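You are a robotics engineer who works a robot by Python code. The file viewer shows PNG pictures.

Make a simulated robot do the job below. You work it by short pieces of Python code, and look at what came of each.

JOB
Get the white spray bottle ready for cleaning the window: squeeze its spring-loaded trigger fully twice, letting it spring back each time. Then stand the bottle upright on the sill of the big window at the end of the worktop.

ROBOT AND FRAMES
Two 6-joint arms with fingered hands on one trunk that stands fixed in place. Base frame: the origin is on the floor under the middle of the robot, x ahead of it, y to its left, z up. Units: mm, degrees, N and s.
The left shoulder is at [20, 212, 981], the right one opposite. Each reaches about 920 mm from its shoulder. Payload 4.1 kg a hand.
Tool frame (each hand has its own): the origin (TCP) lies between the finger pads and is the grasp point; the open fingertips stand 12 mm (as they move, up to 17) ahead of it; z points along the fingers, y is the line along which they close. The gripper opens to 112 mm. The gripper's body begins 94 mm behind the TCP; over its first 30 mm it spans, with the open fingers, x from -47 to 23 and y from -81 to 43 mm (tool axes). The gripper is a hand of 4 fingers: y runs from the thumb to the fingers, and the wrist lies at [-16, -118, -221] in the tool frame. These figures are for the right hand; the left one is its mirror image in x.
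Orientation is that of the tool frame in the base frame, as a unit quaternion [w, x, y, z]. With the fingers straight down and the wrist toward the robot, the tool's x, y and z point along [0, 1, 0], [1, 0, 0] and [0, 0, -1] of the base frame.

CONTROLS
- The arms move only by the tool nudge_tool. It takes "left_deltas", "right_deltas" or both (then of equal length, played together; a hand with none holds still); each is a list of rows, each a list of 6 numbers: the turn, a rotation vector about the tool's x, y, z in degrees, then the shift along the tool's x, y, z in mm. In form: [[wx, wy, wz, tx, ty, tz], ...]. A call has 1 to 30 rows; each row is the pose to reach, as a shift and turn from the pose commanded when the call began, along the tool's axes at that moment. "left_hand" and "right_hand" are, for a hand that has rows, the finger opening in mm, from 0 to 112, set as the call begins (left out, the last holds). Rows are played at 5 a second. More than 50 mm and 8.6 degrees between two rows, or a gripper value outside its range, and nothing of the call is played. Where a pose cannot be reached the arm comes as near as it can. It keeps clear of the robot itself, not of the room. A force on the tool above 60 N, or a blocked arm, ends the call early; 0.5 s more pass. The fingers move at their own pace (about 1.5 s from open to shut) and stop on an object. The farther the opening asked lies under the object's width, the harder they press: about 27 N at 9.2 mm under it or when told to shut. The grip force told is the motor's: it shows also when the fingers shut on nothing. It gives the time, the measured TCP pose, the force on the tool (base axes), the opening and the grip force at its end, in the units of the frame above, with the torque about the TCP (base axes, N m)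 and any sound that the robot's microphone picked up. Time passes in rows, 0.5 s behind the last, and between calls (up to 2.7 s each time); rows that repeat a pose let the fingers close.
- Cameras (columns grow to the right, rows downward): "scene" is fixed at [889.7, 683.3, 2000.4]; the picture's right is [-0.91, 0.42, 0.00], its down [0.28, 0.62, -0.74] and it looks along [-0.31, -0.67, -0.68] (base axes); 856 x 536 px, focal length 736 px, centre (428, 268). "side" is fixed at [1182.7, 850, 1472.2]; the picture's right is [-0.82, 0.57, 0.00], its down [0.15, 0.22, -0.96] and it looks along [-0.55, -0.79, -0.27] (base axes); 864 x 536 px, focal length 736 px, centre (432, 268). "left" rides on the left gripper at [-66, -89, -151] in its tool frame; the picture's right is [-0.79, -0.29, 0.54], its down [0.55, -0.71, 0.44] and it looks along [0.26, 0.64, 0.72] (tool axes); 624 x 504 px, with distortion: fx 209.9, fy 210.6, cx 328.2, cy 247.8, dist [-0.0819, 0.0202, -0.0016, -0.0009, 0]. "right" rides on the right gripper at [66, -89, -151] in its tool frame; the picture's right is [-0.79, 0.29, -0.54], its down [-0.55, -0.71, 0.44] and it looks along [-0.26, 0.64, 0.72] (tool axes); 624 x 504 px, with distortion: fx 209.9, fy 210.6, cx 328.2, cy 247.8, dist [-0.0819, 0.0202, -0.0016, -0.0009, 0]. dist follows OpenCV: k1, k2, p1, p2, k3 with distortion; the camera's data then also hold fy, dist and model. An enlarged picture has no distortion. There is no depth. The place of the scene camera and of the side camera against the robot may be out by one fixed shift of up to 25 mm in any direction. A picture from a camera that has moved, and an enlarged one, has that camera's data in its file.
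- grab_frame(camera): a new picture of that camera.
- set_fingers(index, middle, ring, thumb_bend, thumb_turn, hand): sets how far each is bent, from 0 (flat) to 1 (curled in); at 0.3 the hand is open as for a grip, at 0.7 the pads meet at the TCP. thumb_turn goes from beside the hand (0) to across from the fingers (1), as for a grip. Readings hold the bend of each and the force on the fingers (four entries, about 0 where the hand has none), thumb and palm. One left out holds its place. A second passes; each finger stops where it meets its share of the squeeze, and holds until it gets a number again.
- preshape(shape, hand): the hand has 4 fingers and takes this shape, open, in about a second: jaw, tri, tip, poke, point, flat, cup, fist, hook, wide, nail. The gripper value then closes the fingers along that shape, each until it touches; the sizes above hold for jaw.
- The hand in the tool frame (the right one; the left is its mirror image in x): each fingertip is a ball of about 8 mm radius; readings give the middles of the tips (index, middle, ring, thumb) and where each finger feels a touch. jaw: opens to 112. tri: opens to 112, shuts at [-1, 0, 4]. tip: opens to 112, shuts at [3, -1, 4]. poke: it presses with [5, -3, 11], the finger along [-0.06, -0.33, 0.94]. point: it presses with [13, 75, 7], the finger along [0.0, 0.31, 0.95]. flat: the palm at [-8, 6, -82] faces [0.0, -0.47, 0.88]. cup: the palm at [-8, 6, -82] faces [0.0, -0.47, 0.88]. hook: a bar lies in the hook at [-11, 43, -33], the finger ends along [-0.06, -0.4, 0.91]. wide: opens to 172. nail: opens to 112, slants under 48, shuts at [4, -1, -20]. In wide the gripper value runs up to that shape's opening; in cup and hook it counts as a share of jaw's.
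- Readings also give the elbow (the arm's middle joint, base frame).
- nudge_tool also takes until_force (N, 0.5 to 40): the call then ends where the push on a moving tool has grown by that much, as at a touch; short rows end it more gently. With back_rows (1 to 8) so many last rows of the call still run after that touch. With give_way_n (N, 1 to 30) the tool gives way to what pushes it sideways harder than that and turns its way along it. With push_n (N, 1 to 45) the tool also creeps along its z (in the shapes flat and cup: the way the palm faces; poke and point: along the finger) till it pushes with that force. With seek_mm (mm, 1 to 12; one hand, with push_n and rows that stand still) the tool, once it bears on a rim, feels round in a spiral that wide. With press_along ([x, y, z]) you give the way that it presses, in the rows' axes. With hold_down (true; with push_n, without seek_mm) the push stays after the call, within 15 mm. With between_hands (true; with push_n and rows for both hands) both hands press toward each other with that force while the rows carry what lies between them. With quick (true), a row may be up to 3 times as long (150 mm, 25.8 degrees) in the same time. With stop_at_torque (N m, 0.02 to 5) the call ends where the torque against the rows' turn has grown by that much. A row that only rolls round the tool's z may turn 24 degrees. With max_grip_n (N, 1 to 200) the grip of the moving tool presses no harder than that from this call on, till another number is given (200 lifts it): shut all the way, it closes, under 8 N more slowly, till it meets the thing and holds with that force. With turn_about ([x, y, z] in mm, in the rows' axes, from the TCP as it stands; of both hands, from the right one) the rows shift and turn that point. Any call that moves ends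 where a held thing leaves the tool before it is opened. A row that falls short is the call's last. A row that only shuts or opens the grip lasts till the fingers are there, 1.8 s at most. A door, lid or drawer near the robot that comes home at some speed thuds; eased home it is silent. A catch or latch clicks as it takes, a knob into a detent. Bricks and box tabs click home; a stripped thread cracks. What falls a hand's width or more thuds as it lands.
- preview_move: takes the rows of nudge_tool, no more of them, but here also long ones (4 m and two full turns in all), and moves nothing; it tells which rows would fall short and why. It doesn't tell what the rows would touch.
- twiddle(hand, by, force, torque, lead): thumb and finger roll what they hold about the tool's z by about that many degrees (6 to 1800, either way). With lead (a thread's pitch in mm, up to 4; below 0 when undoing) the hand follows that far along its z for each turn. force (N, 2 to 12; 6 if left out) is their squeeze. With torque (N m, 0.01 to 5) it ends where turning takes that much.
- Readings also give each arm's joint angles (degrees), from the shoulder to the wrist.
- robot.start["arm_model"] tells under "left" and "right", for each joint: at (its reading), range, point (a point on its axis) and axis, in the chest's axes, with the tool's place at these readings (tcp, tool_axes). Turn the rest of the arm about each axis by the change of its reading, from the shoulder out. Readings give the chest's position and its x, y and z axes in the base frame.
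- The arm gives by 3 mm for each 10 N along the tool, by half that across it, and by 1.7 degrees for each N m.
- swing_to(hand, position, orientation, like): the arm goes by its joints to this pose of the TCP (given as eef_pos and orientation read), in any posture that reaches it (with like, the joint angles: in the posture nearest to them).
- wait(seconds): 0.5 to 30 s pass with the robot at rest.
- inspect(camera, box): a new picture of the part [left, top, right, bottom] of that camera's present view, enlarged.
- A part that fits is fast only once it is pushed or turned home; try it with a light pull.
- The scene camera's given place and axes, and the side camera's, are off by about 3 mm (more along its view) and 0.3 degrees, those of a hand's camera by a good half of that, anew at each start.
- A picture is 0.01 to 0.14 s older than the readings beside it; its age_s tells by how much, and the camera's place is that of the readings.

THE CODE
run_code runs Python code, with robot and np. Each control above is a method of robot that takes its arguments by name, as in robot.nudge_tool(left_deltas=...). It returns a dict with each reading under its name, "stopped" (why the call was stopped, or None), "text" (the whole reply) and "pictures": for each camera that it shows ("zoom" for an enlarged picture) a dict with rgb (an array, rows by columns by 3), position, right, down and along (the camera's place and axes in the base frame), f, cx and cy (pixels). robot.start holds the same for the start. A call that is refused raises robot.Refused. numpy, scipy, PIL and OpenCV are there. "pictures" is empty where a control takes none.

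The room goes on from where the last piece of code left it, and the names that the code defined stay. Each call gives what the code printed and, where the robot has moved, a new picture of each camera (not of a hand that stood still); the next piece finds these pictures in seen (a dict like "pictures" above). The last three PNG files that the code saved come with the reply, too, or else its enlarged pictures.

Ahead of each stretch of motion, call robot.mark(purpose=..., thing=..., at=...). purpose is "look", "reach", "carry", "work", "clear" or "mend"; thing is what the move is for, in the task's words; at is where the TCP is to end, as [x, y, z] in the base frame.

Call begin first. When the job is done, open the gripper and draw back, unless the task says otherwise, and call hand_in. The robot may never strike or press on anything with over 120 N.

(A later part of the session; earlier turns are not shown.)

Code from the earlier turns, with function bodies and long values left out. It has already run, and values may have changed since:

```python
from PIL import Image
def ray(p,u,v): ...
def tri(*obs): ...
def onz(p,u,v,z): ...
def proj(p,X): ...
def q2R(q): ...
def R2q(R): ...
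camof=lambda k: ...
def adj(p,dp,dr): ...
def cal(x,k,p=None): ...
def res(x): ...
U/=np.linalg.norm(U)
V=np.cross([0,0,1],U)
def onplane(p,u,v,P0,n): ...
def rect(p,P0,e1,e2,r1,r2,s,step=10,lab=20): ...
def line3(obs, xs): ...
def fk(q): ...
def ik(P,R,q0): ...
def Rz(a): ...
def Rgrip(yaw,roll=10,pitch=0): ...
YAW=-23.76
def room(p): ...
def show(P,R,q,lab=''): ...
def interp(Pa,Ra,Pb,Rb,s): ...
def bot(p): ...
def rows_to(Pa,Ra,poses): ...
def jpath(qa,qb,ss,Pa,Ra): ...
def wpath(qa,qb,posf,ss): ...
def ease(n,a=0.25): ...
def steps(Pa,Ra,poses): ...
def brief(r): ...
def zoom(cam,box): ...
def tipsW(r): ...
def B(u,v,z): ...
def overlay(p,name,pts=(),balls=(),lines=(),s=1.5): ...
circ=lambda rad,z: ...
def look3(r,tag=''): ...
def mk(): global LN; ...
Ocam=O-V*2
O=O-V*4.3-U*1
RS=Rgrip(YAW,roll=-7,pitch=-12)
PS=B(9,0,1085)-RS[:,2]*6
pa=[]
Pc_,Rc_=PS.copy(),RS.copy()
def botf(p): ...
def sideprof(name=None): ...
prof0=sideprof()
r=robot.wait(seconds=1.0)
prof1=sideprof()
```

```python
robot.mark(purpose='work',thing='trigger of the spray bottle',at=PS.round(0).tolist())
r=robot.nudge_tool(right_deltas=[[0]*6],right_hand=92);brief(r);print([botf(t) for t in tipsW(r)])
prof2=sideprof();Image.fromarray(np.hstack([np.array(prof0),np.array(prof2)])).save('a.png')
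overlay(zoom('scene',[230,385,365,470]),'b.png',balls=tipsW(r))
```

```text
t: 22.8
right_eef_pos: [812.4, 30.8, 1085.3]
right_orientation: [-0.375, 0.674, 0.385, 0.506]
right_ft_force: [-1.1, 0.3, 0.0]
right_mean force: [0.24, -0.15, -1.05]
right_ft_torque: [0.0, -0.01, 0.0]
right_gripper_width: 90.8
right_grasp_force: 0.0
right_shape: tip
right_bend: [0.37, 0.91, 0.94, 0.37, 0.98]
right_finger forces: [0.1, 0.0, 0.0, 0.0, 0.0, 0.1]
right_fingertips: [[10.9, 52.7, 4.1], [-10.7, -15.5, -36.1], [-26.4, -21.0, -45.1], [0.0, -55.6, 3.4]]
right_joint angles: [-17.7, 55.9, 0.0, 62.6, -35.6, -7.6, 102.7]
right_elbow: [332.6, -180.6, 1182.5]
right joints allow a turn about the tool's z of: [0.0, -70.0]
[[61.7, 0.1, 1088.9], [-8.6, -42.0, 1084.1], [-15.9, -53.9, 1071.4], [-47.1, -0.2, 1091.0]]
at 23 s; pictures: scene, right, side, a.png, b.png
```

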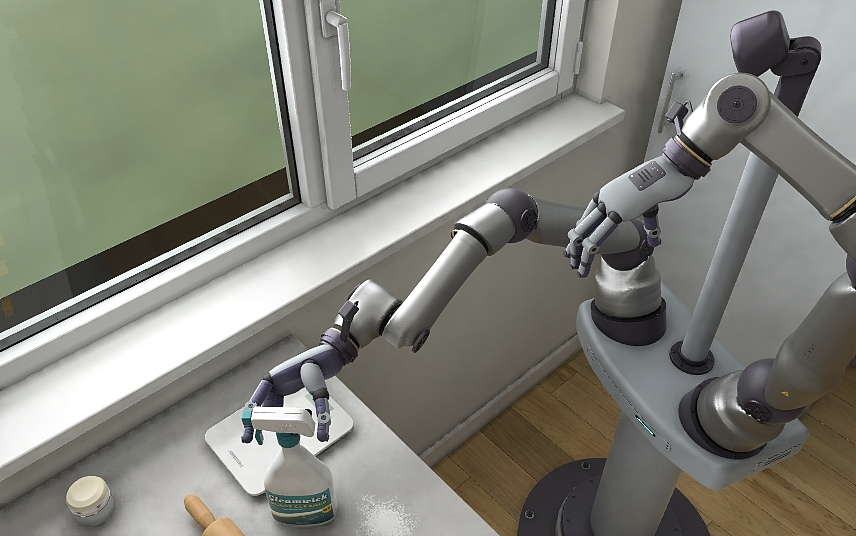

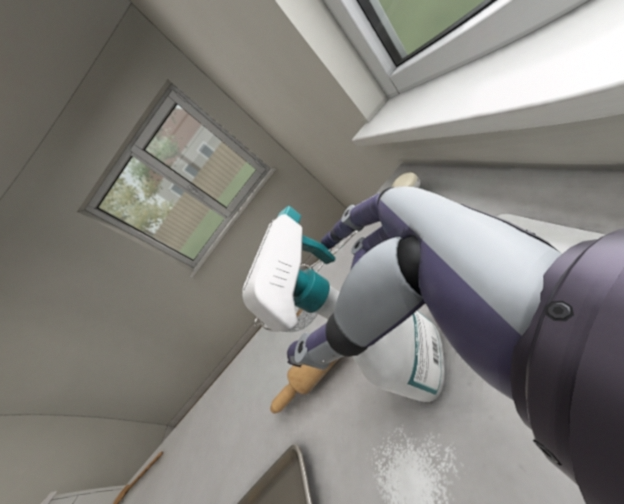

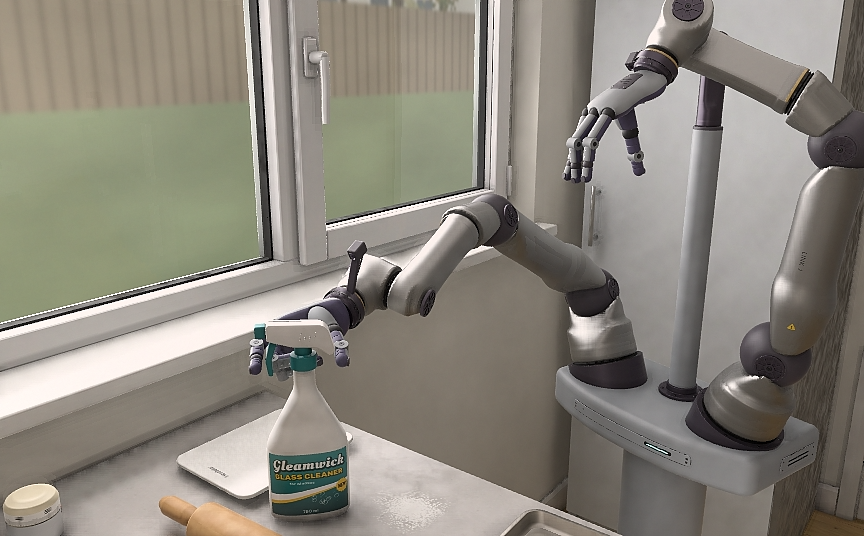

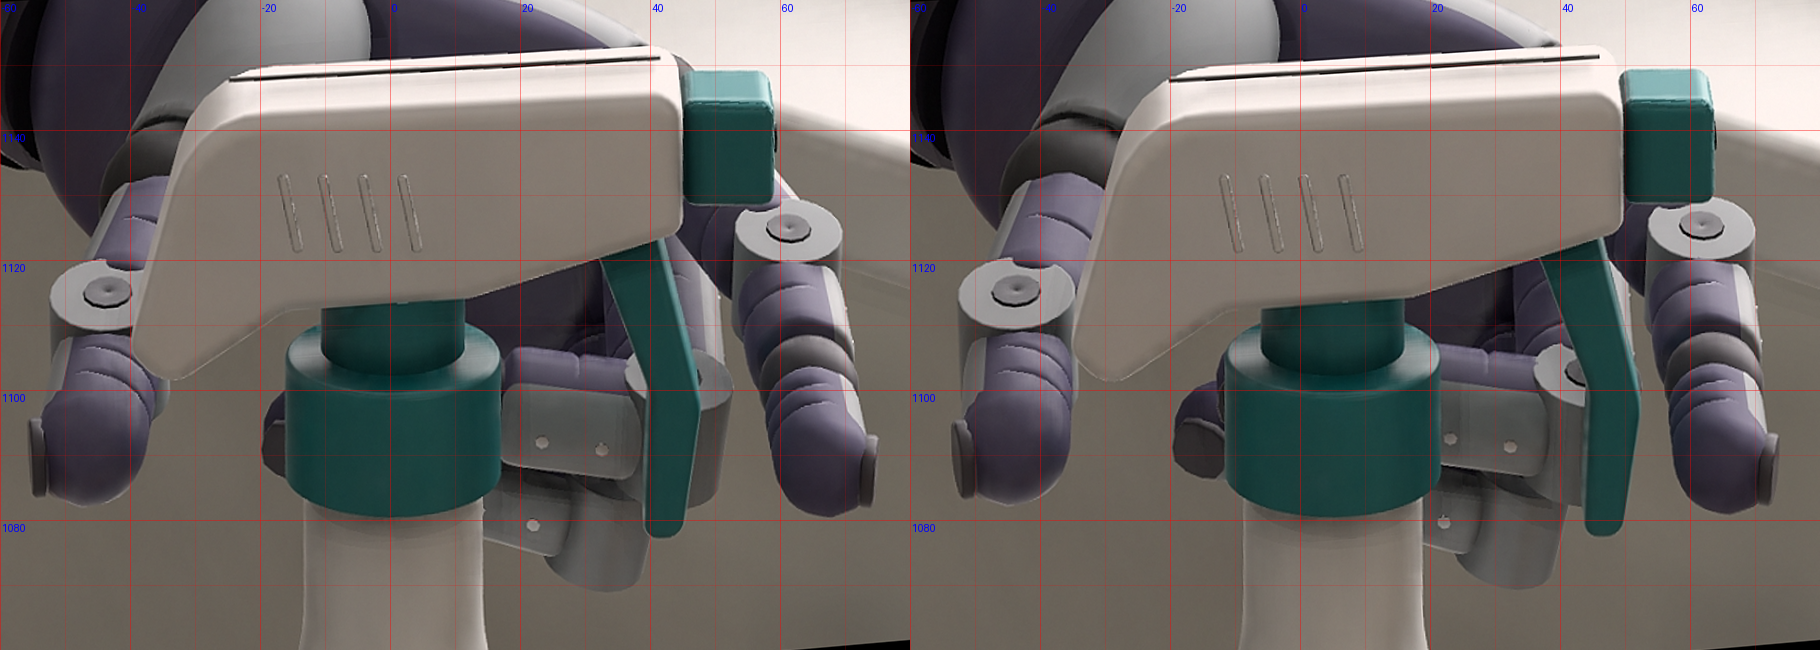

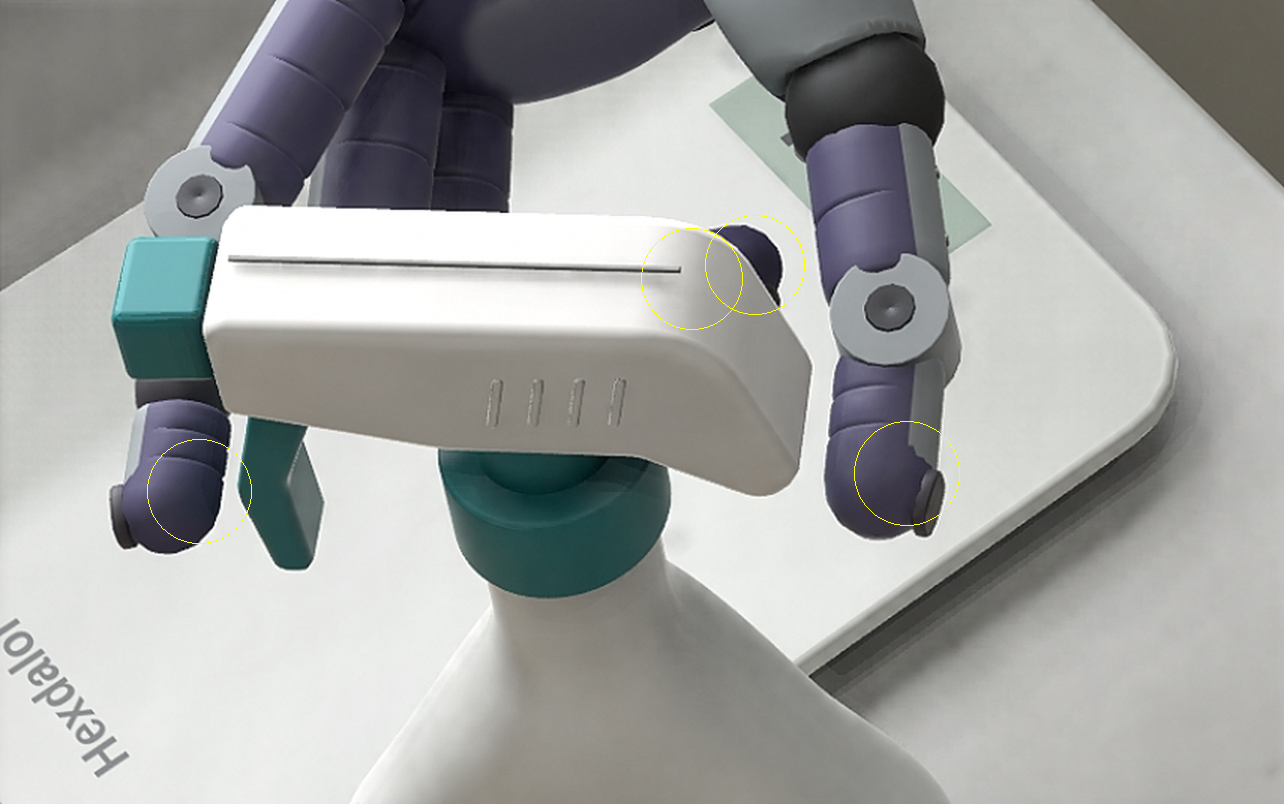

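```python
robot.mark(purpose='work',thing='trigger of the spray bottle',at=PS.round(0).tolist())
r=robot.nudge_tool(right_deltas=[[0]*6],right_hand=0);print(r['t'],r['right_gripper_width'],r['right_finger forces'])
for i in range(4):
    if r['right_finger forces'][0]>21:break
    r=robot.wait(seconds=0.5);print(r['t'],r['right_gripper_width'],r['right_finger forces'])
brief(r);print([botf(t) for t in tipsW(r)])
prof3=sideprof();Image.fromarray(np.hstack([np.array(prof1),np.array(prof3)])).save('a.png')
overlay(zoom('scene',[230,385,365,470]),'b.png',balls=tipsW(r))
```

```text
27.1 42.3 [25.1, 0.0, 0.0, 0.0, 24.7, 0.0]
t: 27.1
right_eef_pos: [812.7, 31.0, 1085.4]
right_orientation: [-0.378, 0.677, 0.382, 0.503]
right_ft_force: [0.2, 1.3, -1.0]
right_mean force: [-0.39, 0.16, -0.03]
right_ft_torque: [0.11, 0.37, 0.02]
right_gripper_width: 42.3
right_grasp_force: 27.0
right_shape: tip
right_bend: [0.5, 1.0, 1.0, 0.59, 1.0]
right_finger forces: [25.1, 0.0, 0.0, 0.0, 24.7, 0.0]
right_fingertips: [[8.6, 34.8, 4.6], [-10.9, -21.7, -54.4], [-26.3, -24.9, -62.9], [0.3, -22.7, 2.5]]
right_touch: [[10.9, 31.0, 3.8], -, -, [1.3, -17.0, 2.9]]
right_joint angles: [-17.6, 55.9, 0.0, 62.6, -38.0, -7.1, 105.5]
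right_elbow: [334.1, -180.2, 1180.9]
right joints allow a turn about the tool's z of: [0.0, -70.0]
heard: click
[[43.9, 0.9, 1088.3], [-14.6, -59.5, 1088.9], [-19.7, -70.9, 1076.2], [-14.2, -1.5, 1088.1]]
at 27 s; pictures: scene, right, side, a.png, b.png
```

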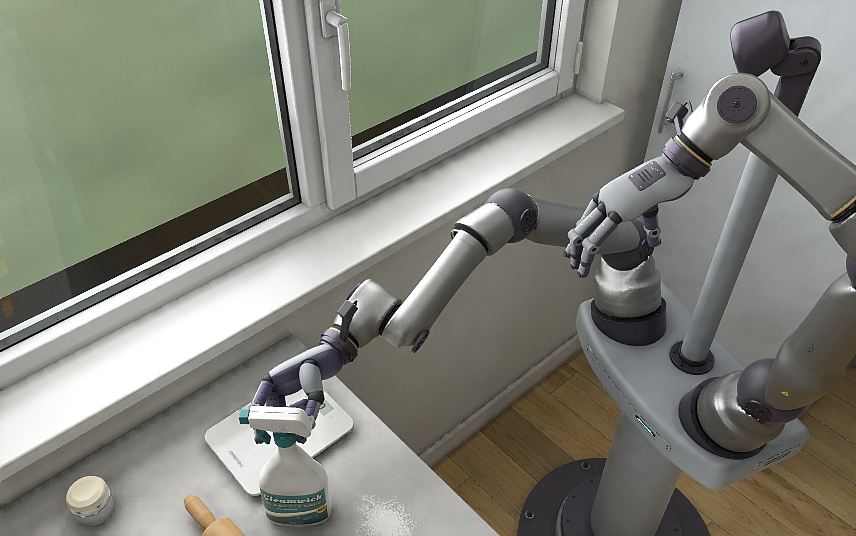

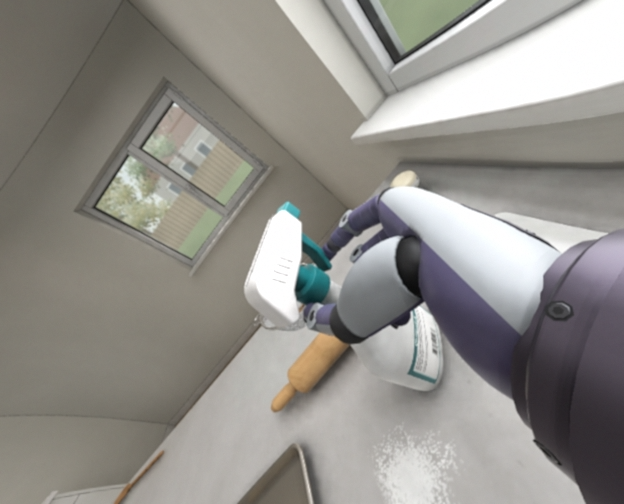

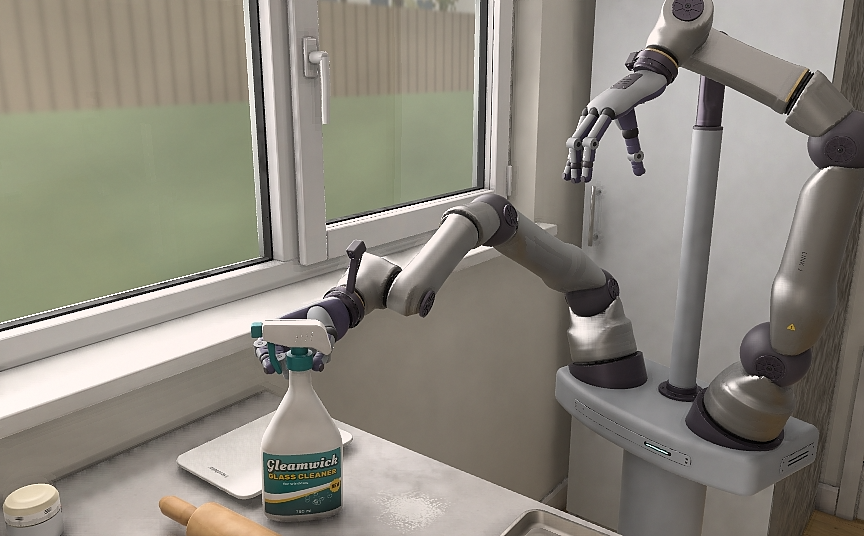

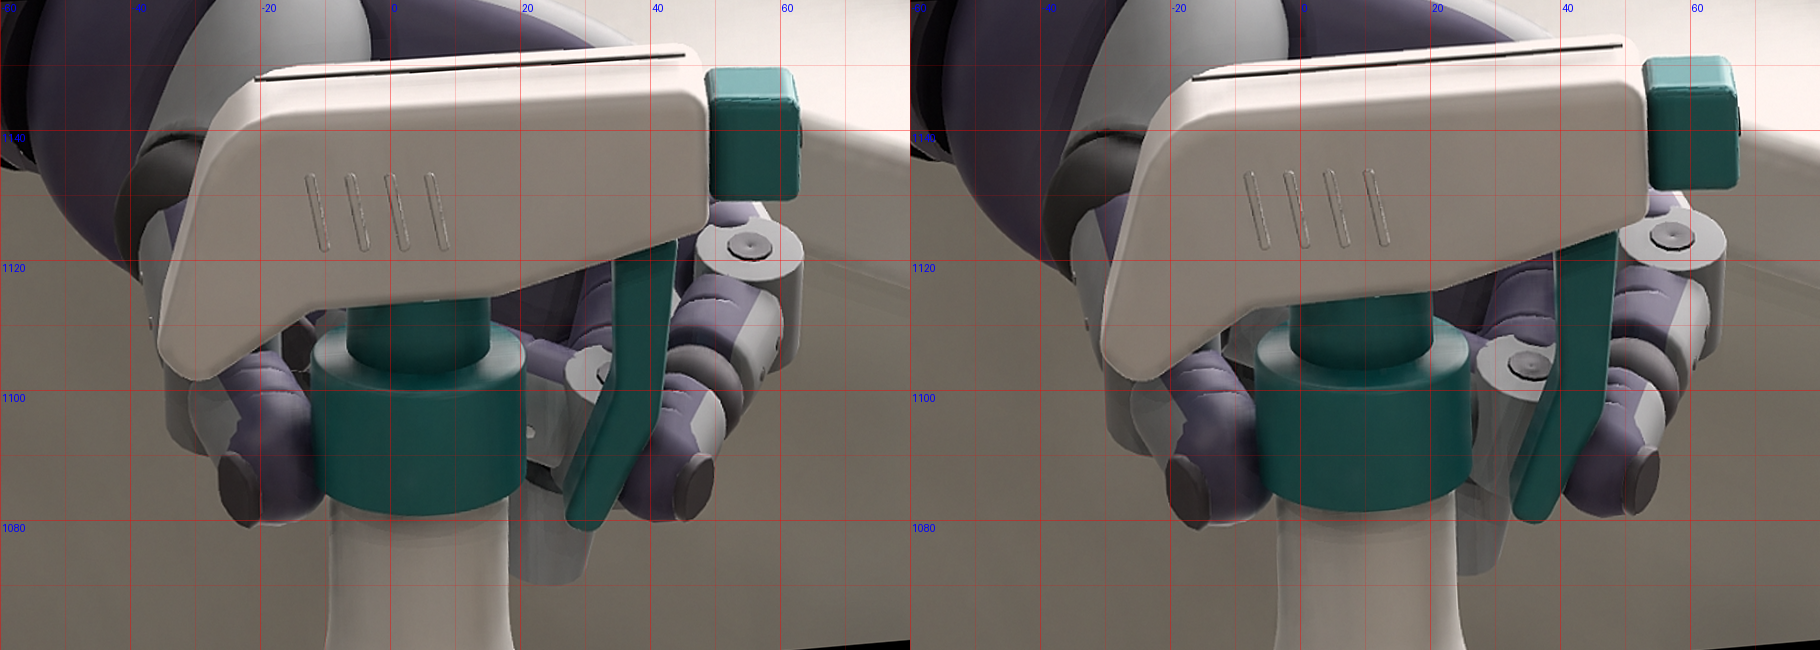

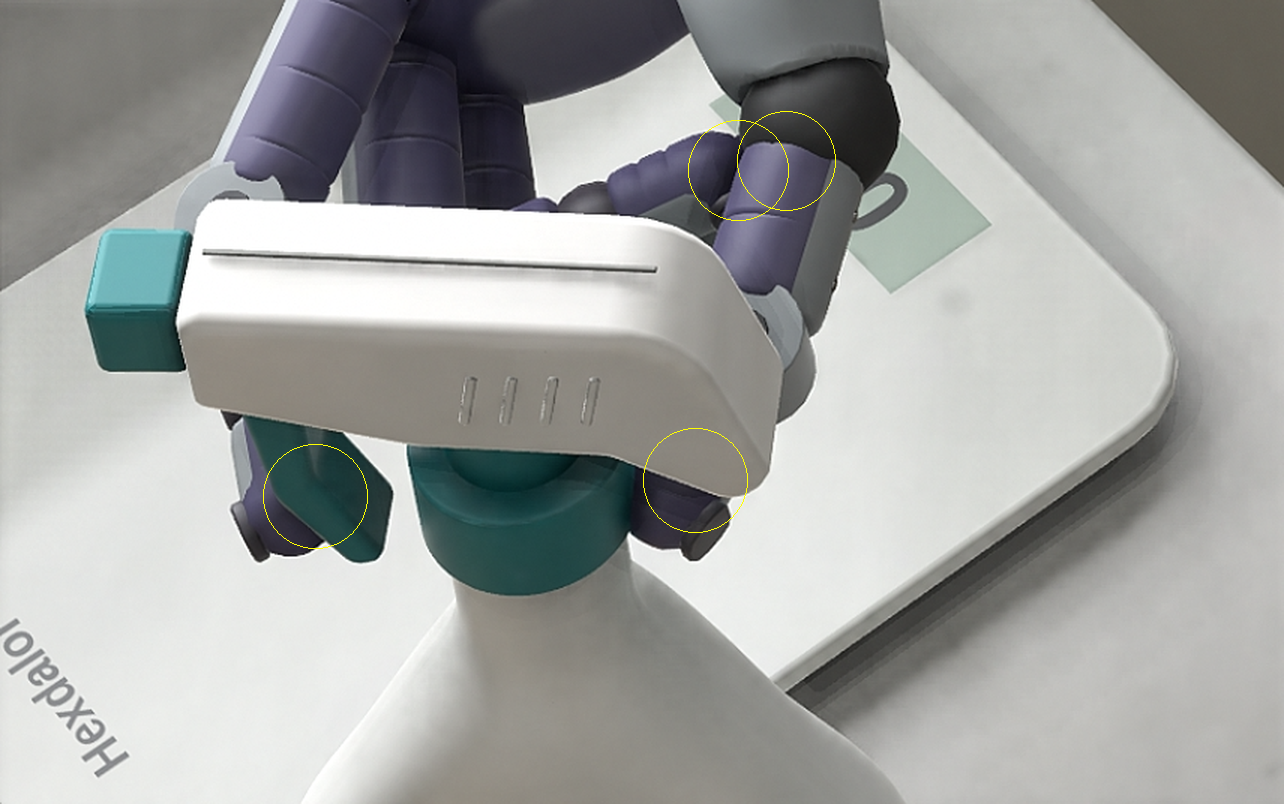

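```python
def teal(im):
    a=np.array(im).astype(float);return np.clip(((a[...,1]+a[...,2])/2-a[...,0])/25,0,1).astype(np.float32)
def ang(im):
    a=np.array(im).astype(float);g=a.mean(2)
    # seam slope
    xs=np.arange(330,640,5);ys=[]
    for x in xs:
        col=g[35:95,x];k=col[3:-3]-(col[:-6]+col[6:])/2;j=np.argmin(k);w=np.clip(-k[max(j-2,0):j+3],0,None);ys.append(38+(np.arange(max(j-2,0),j+3)*w).sum()/w.sum())
    s=-np.degrees(np.arctan(np.polyfit(xs,ys,1)[0]))
    t=teal(im);yy=np.arange(450,510);xe=[]
    for y in yy:
        row=t[y,500:780];idx=np.where(row>.5)[0];xe.append(500+idx.max())
    return round(s,2),round(-np.degrees(np.arctan(np.polyfit(yy,xe,1)[0])),2)
for n,im in (('rest',prof0),('sq1',prof1),('rest',prof2),('sq2',prof3)):
    s,t=ang(im);print(n,s,t,'trigger rel. head',round(s+t,2))
old=Image.open('c.png').copy()
overlay(zoom('right',[230,200,370,345]),'d.png',s=1.5)
Image.fromarray(np.hstack([np.array(old),np.array(Image.open('d.png'))])).save('e.png')
overlay(zoom('side',[170,430,370,536]),'f.png',s=1.2)
```

```text
Traceback (most recent call last):
  File "code28", line 15, in <module>
    s,t=ang(im);print(n,s,t,'trigger rel. head',round(s+t,2))
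        ~~~^^^^
  File "code28", line 12, in ang
    row=t[y,500:780];idx=np.where(row>.5)[0];xe.append(500+idx.max())
                                                           ~~~~~~~^^
ValueError: zero-size array to reduction operation maximum which has no identity
at 27 s; pictures: none, as the robot has not moved
```

```python
def teal(im):
    a=np.array(im).astype(float);return (a[...,1]-a[...,0])/(a[...,1]+a[...,0]+1)
def ang(im):
    a=np.array(im).astype(float);g=a.mean(2)
    xs=np.arange(330,640,5);ys=[]
    for x in xs:
        col=g[35:95,x];k=col[3:-3]-(col[:-6]+col[6:])/2;j=np.argmin(k);w=np.clip(-k[max(j-2,0):j+3],0,None);ys.append(38+(np.arange(max(j-2,0),j+3)*w).sum()/w.sum())
    s=-np.degrees(np.arctan(np.polyfit(xs,ys,1)[0]))
    t=teal(im);out=[]
    for y0,y1 in ((440,510),(265,375)):
        yy=np.arange(y0,y1);xe=[500+np.where(t[y,500:780]>.15)[0].max() for y in yy]
        out.append(-np.degrees(np.arctan(np.polyfit(yy,xe,1)[0])))
    return s,np.array(out)
for n,im in (('rest',prof0),('sq1',prof1),('rest',prof2),('sq2',prof3)):
    s,t=ang(im);print(n,round(s,2),t.round(2),'trigger rel. head',(s+t).round(2))
old=Image.open('c.png').copy()
overlay(zoom('right',[230,200,370,345]),'d.png',s=1.5)
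Image.fromarray(np.hstack([np.array(old),np.array(Image.open('d.png'))])).save('e.png')
overlay(zoom('side',[170,430,370,536]),'f.png',s=1.2)
```

```text
Traceback (most recent call last):
  File "code29", line 15, in <module>
    s,t=ang(im);print(n,round(s,2),t.round(2),'trigger rel. head',(s+t).round(2))
        ~~~^^^^
  File "code29", line 11, in ang
    yy=np.arange(y0,y1);xe=[500+np.where(t[y,500:780]>.15)[0].max() for y in yy]
                                ~~~~~~~~~~~~~~~~~~~~~~~~~~~~~~~~~^^
ValueError: zero-size array to reduction operation maximum which has no identity
at 27 s; pictures: none, as the robot has not moved
```

```python
def ang(im):
    a=np.array(im).astype(float);g=a.mean(2)
    xs=np.arange(330,640,5);ys=[]
    for x in xs:
        col=g[35:95,x];k=col[3:-3]-(col[:-6]+col[6:])/2;j=np.argmin(k);w=np.clip(-k[max(j-2,0):j+3],0,None);ys.append(38+(np.arange(max(j-2,0),j+3)*w).sum()/w.sum())
    from scipy.stats import theilslopes
    s=-np.degrees(np.arctan(theilslopes(ys,xs)[0]))
    t=teal(im);out=[]
    for y0,y1 in ((440,510),(265,375)):
        P=np.array([(y,500+np.where(t[y,500:780]>.15)[0].max()) for y in range(y0,y1) if (t[y,500:780]>.15).any()])
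        out.append(-np.degrees(np.arctan(np.polyfit(P[:,0],P[:,1],1)[0])))
    return s,np.array(out)
for n,im in (('rest',prof0),('sq1',prof1),('rest',prof2),('sq2',prof3)):
    s,t=ang(im);print(n,round(s,2),t.round(2),'trigger rel. head',(s+t).round(2))
old=Image.open('c.png').copy()
overlay(zoom('right',[230,200,370,345]),'d.png',s=1.5)
Image.fromarray(np.hstack([np.array(old),np.array(Image.open('d.png'))])).save('e.png')
overlay(zoom('side',[170,430,370,536]),'f.png',s=1.2)
```

```text
rest 2.95 [  8.87 -16.8 ] trigger rel. head [ 11.82 -13.85]
sq1 3.3 [28.98  5.41] trigger rel. head [32.28  8.71]
rest 3.18 [  9.14 -15.32] trigger rel. head [ 12.32 -12.13]
sq2 4.52 [27.3   4.33] trigger rel. head [31.82  8.85]
at 27 s; pictures: d.png, e.png, f.png
```

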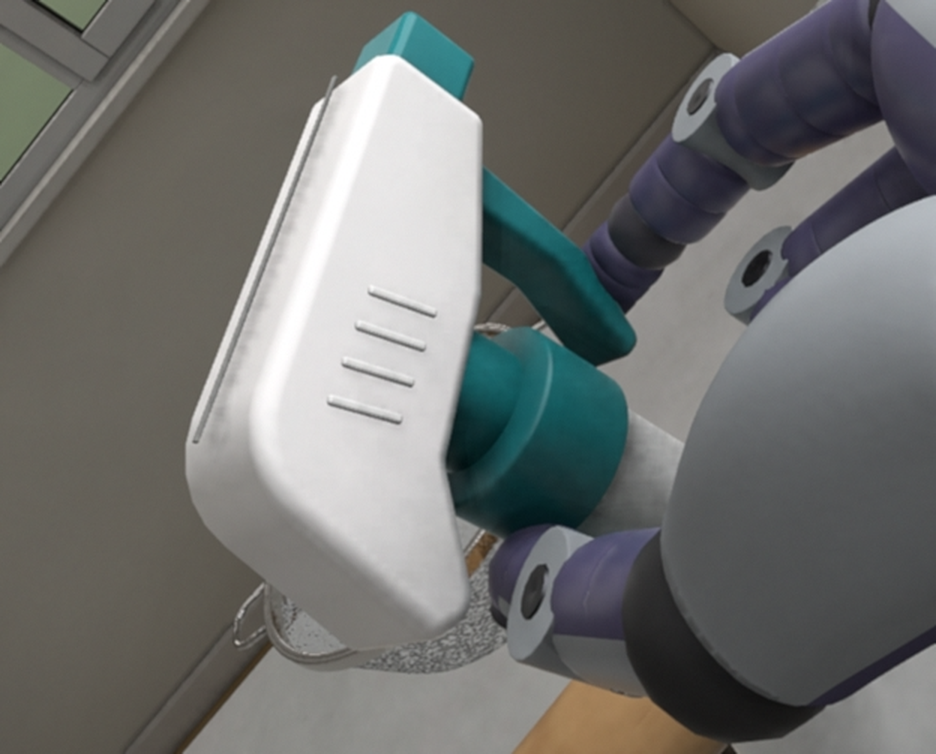

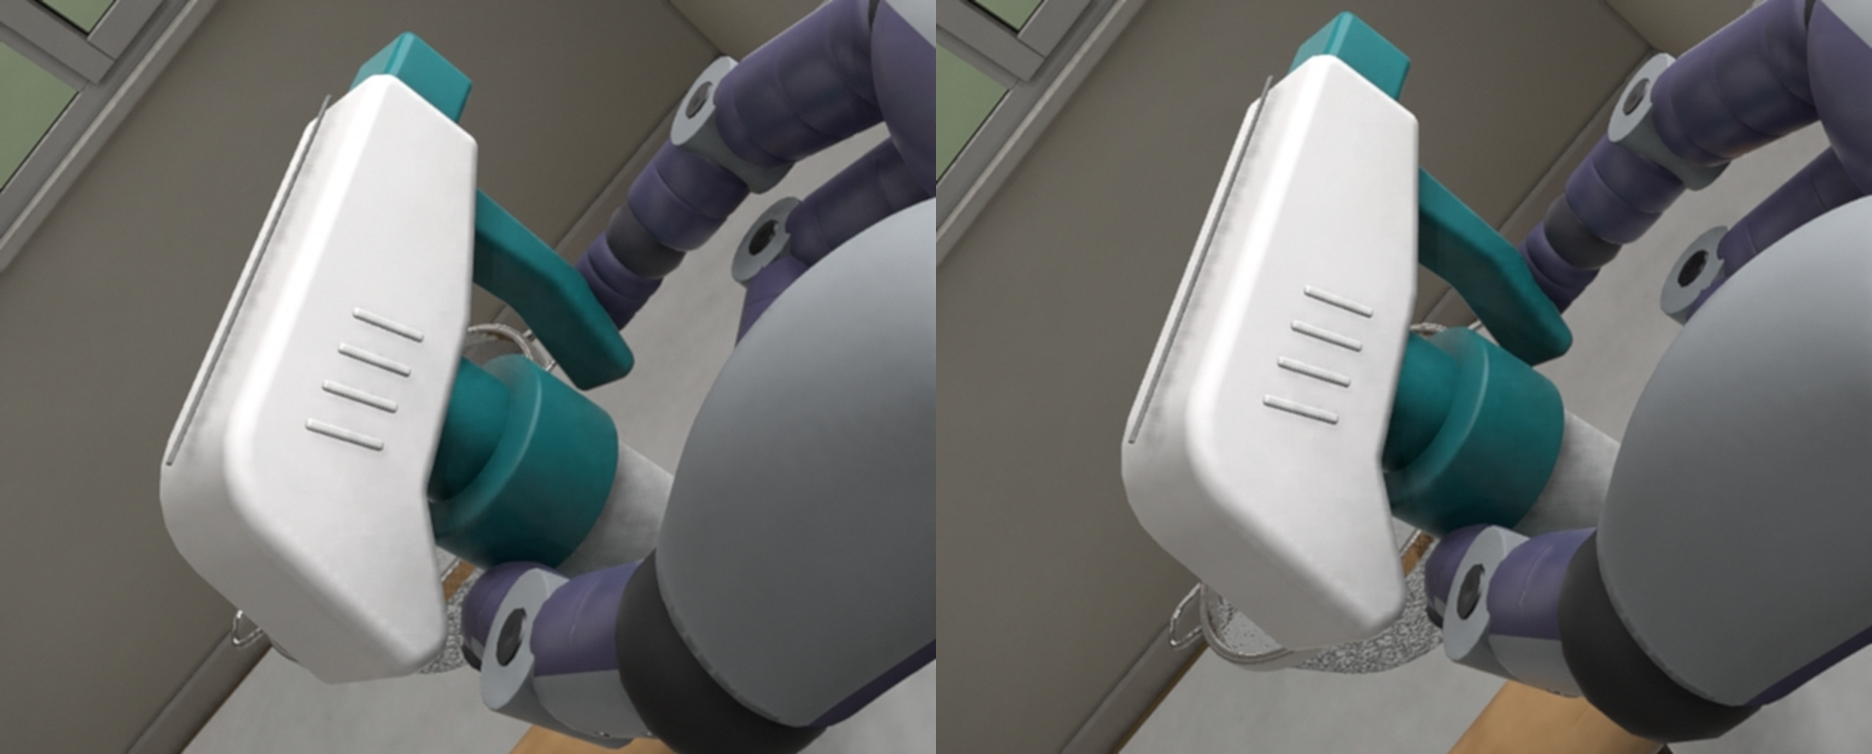

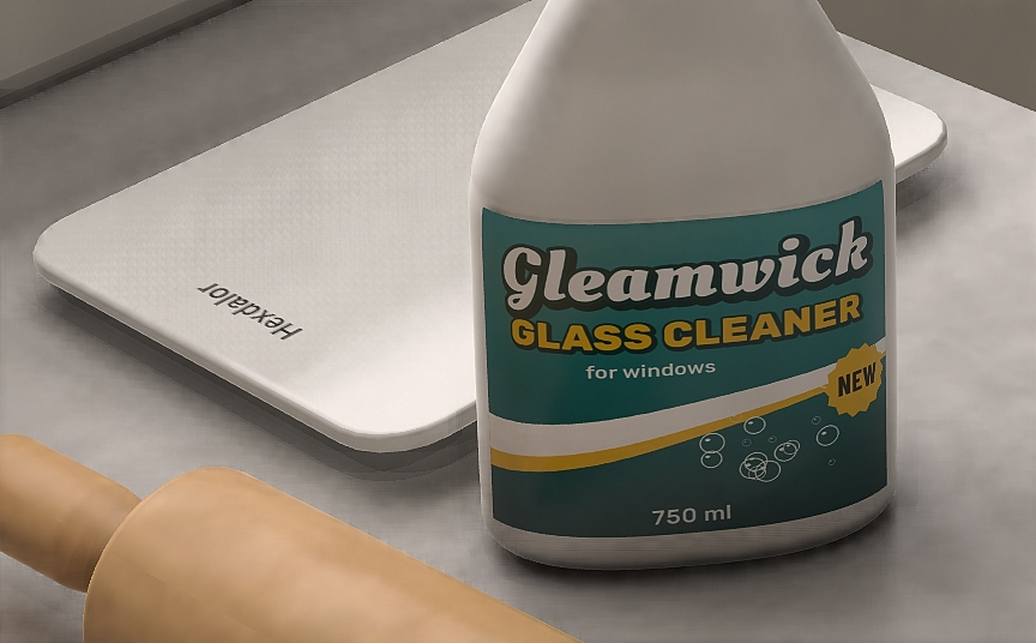

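```python
PN=B(14.5,0,1065)-RS[:,2]*4
robot.mark(purpose='work',thing='trigger of the spray bottle',at=PN.round(0).tolist())
P1=Pc_+U*5.5
pa=[(Pc_+U*d,RS) for d in (0.7,2,3.5,5,5.5)]+[(P1+(PN-P1)*s,RS) for s in (0.15,0.5,0.85,1)]
r=robot.nudge_tool(right_deltas=rows_to(Pc_,Rc_,pa),right_hand=108);Pc_=PN.copy();print(PN);brief(r);print([botf(t) for t in tipsW(r)])
def sideprof2():
    p=zoom('side',[235,310,365,400]);return rect(p,Ocam,U,[0,0,1],(-60,90),(1045,1160),6.5)
prof4=sideprof();print(ang(prof4));sideprof2().save('a.png')
pz=zoom('scene',[230,385,365,470]);overlay(pz,'b.png',balls=tipsW(r))
ps=zoom('side',[235,310,365,400]);overlay(ps,'c.png',balls=tipsW(r))
```

```text
[ 818.66328233   29.06329302 1065.83164676]
t: 31.4
right_eef_pos: [818.8, 29.5, 1066.3]
right_orientation: [-0.376, 0.674, 0.384, 0.506]
right_ft_force: [-0.6, -0.6, 0.3]
right_ft_torque: [0.03, 0.0, 0.0]
right_gripper_width: 106.1
right_grasp_force: 0.0
right_shape: tip
right_bend: [0.31, 0.91, 0.94, 0.33, 0.97]
right_finger forces: [0.1, 0.1, 0.0, 0.1, 0.0, 0.0]
right_fingertips: [[11.8, 61.3, 4.0], [-11.1, -15.7, -34.2], [-27.3, -21.5, -46.5], [-0.1, -63.1, 3.4]]
right_joint angles: [-16.9, 57.9, 0.0, 62.0, -34.4, -9.1, 101.2]
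right_elbow: [340.8, -177.4, 1170.7]
right joints allow a turn about the tool's z of: [0.0, -70.0]
[[76.7, 1.4, 1069.7], [-2.4, -38.8, 1064.4], [-10.2, -54.0, 1051.8], [-48.2, 1.4, 1073.0]]
(np.float64(3.321713741882125), array([-0.        , -7.94792955]))
at 31 s; pictures: scene, right, side, a.png, b.png, c.png
```

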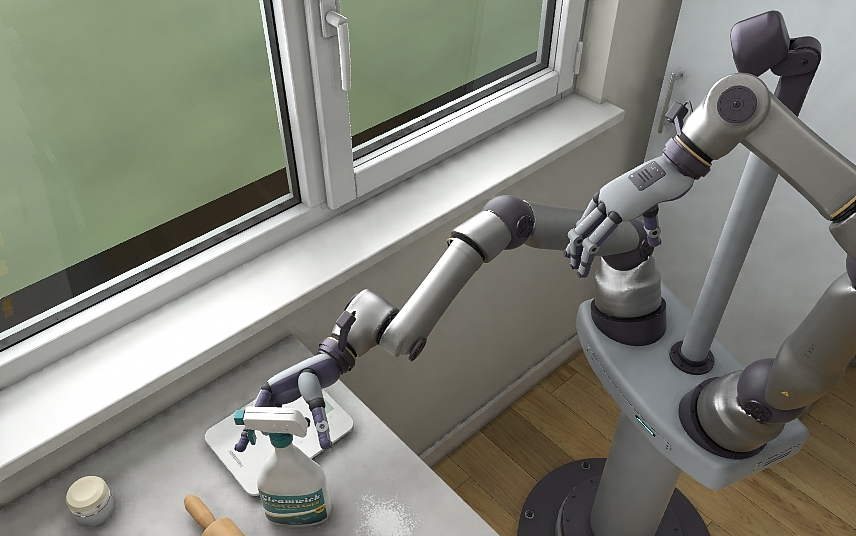

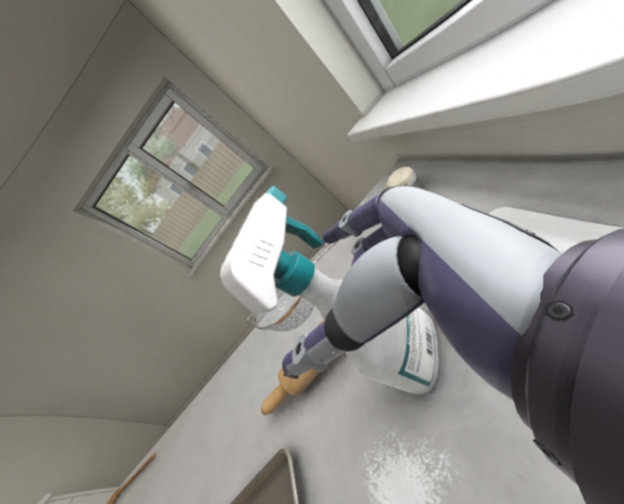

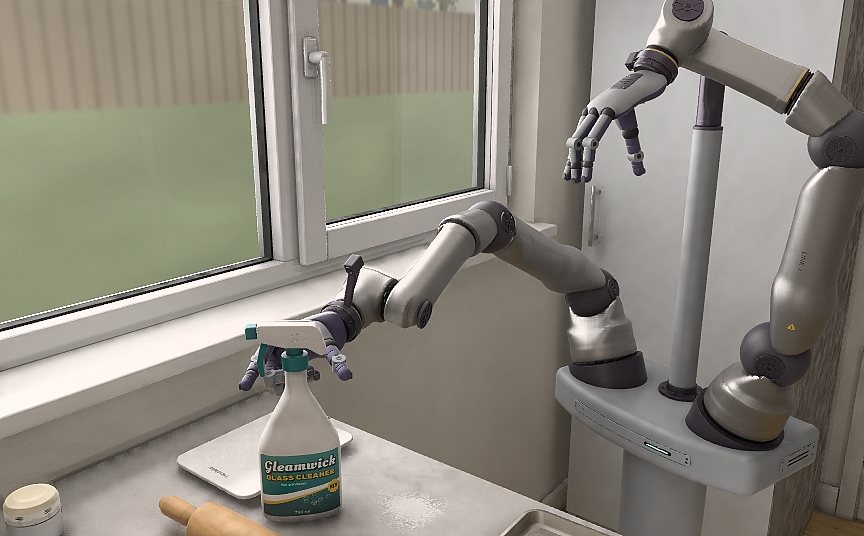

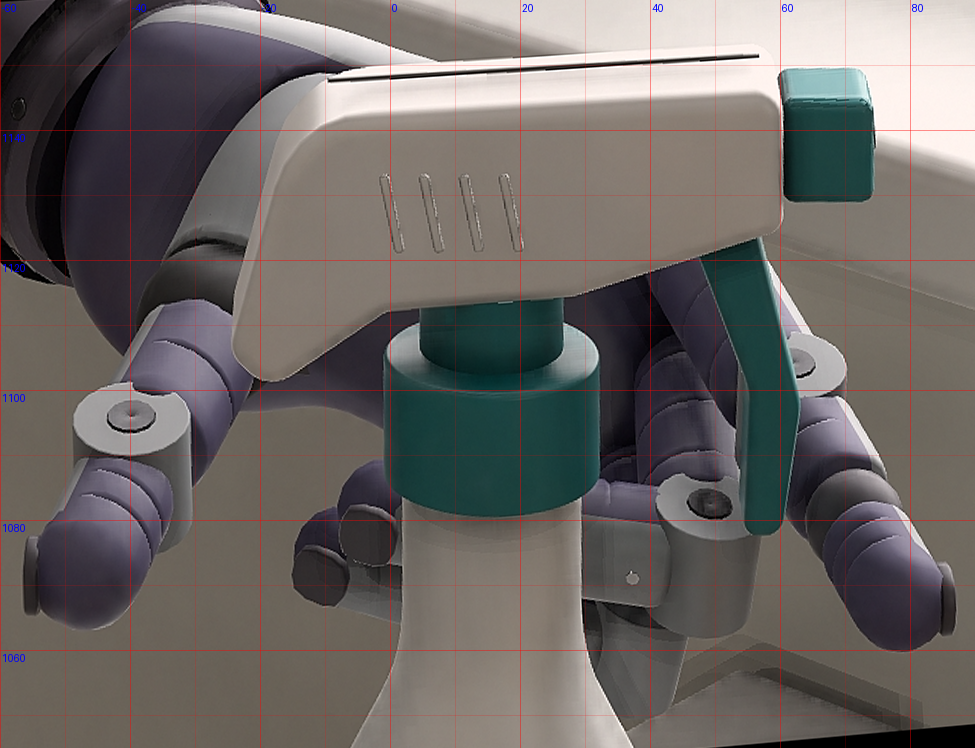

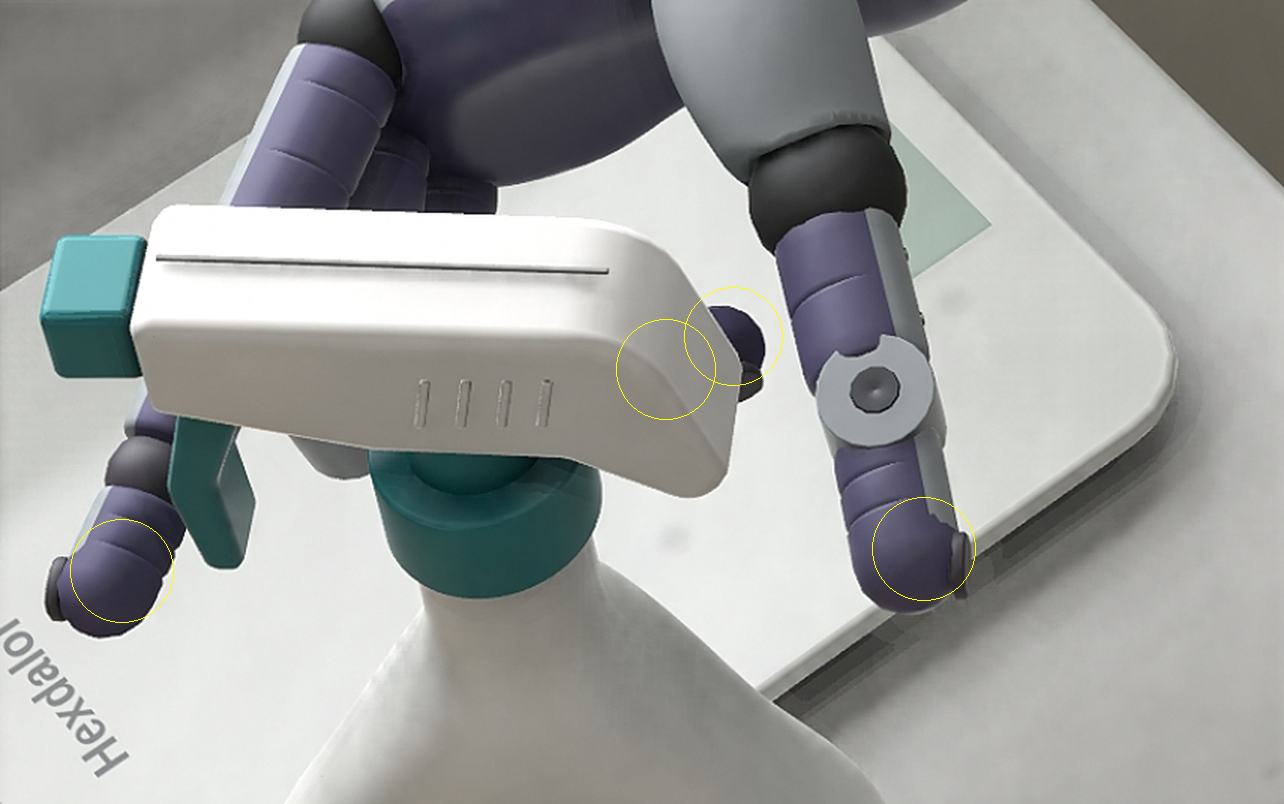

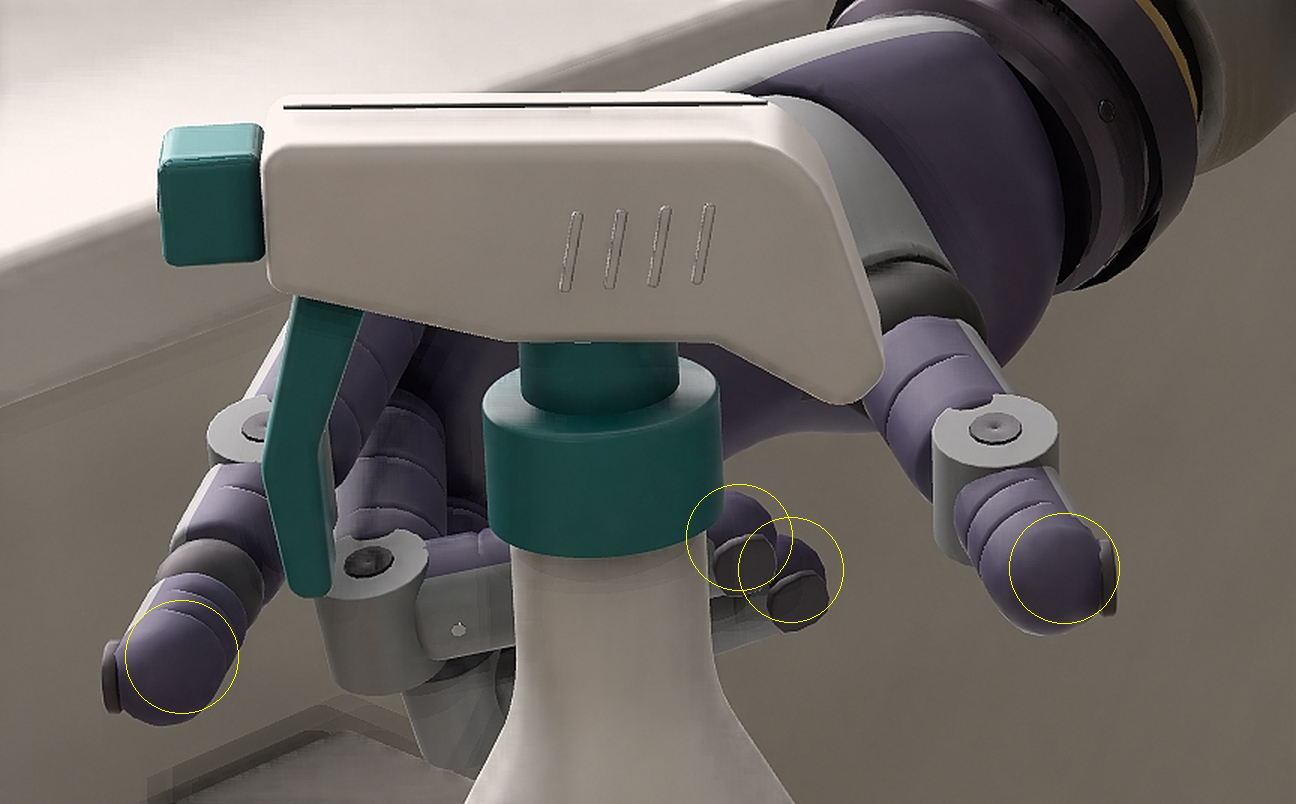

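```python
robot.mark(purpose='reach',thing='white spray bottle',at=PN.round(0).tolist())
r=robot.nudge_tool(right_deltas=[[0]*6],right_hand=0);print(r['t'],r['right_gripper_width'],r['right_finger forces'])
if r['right_finger forces'][0]<20:r=robot.wait(seconds=0.5)
brief(r);print([botf(t) for t in tipsW(r)])
sideprof2().save('a.png');overlay(zoom('scene',[230,385,365,470]),'b.png',balls=tipsW(r))
qn=np.array(r['right_joint angles'])
for x in (660,700,730):
  q=qn
  for yaw in (-50,-73,-100,-115,-125,-135):
    q=show(np.array([x,-431+0.312*(x-500),1066+153.]),Rgrip(yaw,-7,-12),q,str(yaw))
```

```text
35.1 21.2 [21.9, 0.0, 0.0, 0.0, 22.3, 0.0]
t: 35.1
right_eef_pos: [818.8, 29.6, 1066.8]
right_orientation: [-0.377, 0.675, 0.384, 0.506]
right_ft_force: [0.0, 0.6, 1.1]
right_mean force: [0.16, -0.03, -0.03]
right_ft_torque: [0.02, 0.06, -0.04]
right_gripper_width: 21.2
right_grasp_force: 27.2
right_shape: tip
right_bend: [0.63, 0.93, 0.96, 0.61, 1.0]
right_finger forces: [21.9, 0.0, 0.0, 0.0, 22.3, 0.0]
right_fingertips: [[7.5, 17.8, 4.6], [-11.7, -17.0, -38.7], [-25.7, -22.5, -49.6], [-0.2, -20.8, 2.8]]
right_touch: [[7.4, 13.0, 3.8], -, -, [0.3, -15.9, 4.6]]
right_joint angles: [-16.9, 57.8, 0.0, 62.0, -34.6, -9.0, 101.4]
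right_elbow: [340.8, -177.4, 1170.7]
right joints allow a turn about the tool's z of: [0.0, -70.0]
[[33.0, 2.2, 1071.0], [-3.8, -43.2, 1065.4], [-11.0, -56.6, 1054.7], [-6.3, -0.2, 1068.5]]
-50 [ 660. -381. 1219.] q [ 7. 14.  0. 80. 25. 10. 42.] err 0.0 elbow [ 146. -348. 1306.] [-335.  116.  273.] wrist [ 417. -429. 1263.] [-100.  -42.  230.]
-73 [ 660. -381. 1219.] q [  3.  13.   0.  81.  94. -21. -23.] err 0.0 elbow [ 140. -339. 1312.] [-338.  126.  279.] wrist [ 418. -330. 1263.] [-70.  52. 230.]
-100 [ 660. -381. 1219.] q [-11.  23.   0.  74.  85. -61.  -7.] err 0.0 elbow [ 196. -292. 1302.] [-271.  155.  269.] wrist [ 467. -226. 1263.] [  8. 137. 230.]
-115 [ 660. -381. 1219.] q [-15.  33.   0.  60.  85. -79.  -7.] err 0.0 elbow [ 243. -258. 1278.] [-216.  173.  245.] wrist [ 514. -181. 1263.] [ 66. 166. 230.]
-125 [ 660. -381. 1219.] q [-16.  41.   0.  47.  85. -89. -10.] err 0.0 elbow [ 278. -231. 1250.] [-174.  188.  217.] wrist [ 551. -159. 1263.] [108. 176. 230.]
-135 [ 660. -381. 1219.] q [-17.  52.   0.  25.  82. -98. -18.] err 0.0 elbow [ 321. -197. 1202.] [-123.  208.  169.] wrist [ 591. -143. 1263.] [151. 179. 230.]
-50 [ 700. -369. 1219.] q [ 4. 20.  0. 76. 10.  8. 57.] err 0.0 elbow [ 181. -340. 1294.] [-299.  113.  261.] wrist [ 457. -417. 1263.] [-58. -42. 230.]
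-73 [ 700. -369. 1219.] q [  2.  20.   0.  73.  99. -23. -28.] err 0.0 elbow [ 178. -333. 1298.] [-300.  120.  265.] wrist [ 458. -318. 1263.] [-28.  52. 230.]
-100 [ 700. -369. 1219.] q [-11.  30.   0.  63.  87. -61. -11.] err 0.0 elbow [ 233. -276. 1282.] [-231.  159.  249.] wrist [ 507. -213. 1263.] [ 50. 137. 230.]
-115 [ 700. -369. 1219.] q [-15.  41.   0.  46.  86. -78. -13.] err 0.0 elbow [ 280. -236. 1248.] [-173.  182.  215.] wrist [ 554. -169. 1263.] [108. 166. 230.]
-125 [ 700. -369. 1219.] q [-16.  51.   0.  26.  85. -88. -20.] err 0.0 elbow [ 321. -201. 1203.] [-124.  204.  170.] wrist [ 591. -146. 1263.] [150. 176. 230.]
-135 [ 700. -369. 1219.] q [-17.  63.   0.   2.  80. -93. -30.] err 13.9 elbow [ 354. -165. 1142.] [-82. 229. 109.] wrist [ 611. -135. 1254.] [173. 181. 221.]
-50 [ 730. -359. 1219.] q [ 3. 25.  0. 71.  0.  8. 67.] err 0.0 elbow [ 208. -332. 1281.] [-271.  112.  248.] wrist [ 487. -407. 1263.] [-27. -42. 230.]
-73 [ 730. -359. 1219.] q [  1.  24.   0.  66. 104. -24. -33.] err 0.0 elbow [ 207. -327. 1284.] [-271.  118.  251.] wrist [ 488. -309. 1263.] [  3.  52. 230.]
-100 [ 730. -359. 1219.] q [-11.  36.   0.  53.  89. -61. -16.] err 0.0 elbow [ 261. -263. 1262.] [-199.  163.  229.] wrist [ 537. -204. 1263.] [ 81. 137. 230.]
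-115 [ 730. -359. 1219.] q [-15.  48.   0.  31.  88. -78. -21.] err 0.0 elbow [ 312. -216. 1215.] [-137.  193.  182.] wrist [ 584. -159. 1263.] [139. 166. 230.]
-125 [ 730. -359. 1219.] q [-16.  63.   0.   2.  86. -85. -33.] err 7.8 elbow [ 354. -171. 1144.] [-84. 223. 111.] wrist [ 610. -140. 1257.] [170. 176. 224.]
-135 [ 730. -359. 1219.] q [-16.  64.   0.   2.  81. -89. -29.] err 31.6 elbow [ 357. -163. 1136.] [-79. 230. 103.] wrist [ 616. -131. 1242.] [178. 183. 209.]
at 35 s; pictures: scene, right, side, a.png, b.png
```

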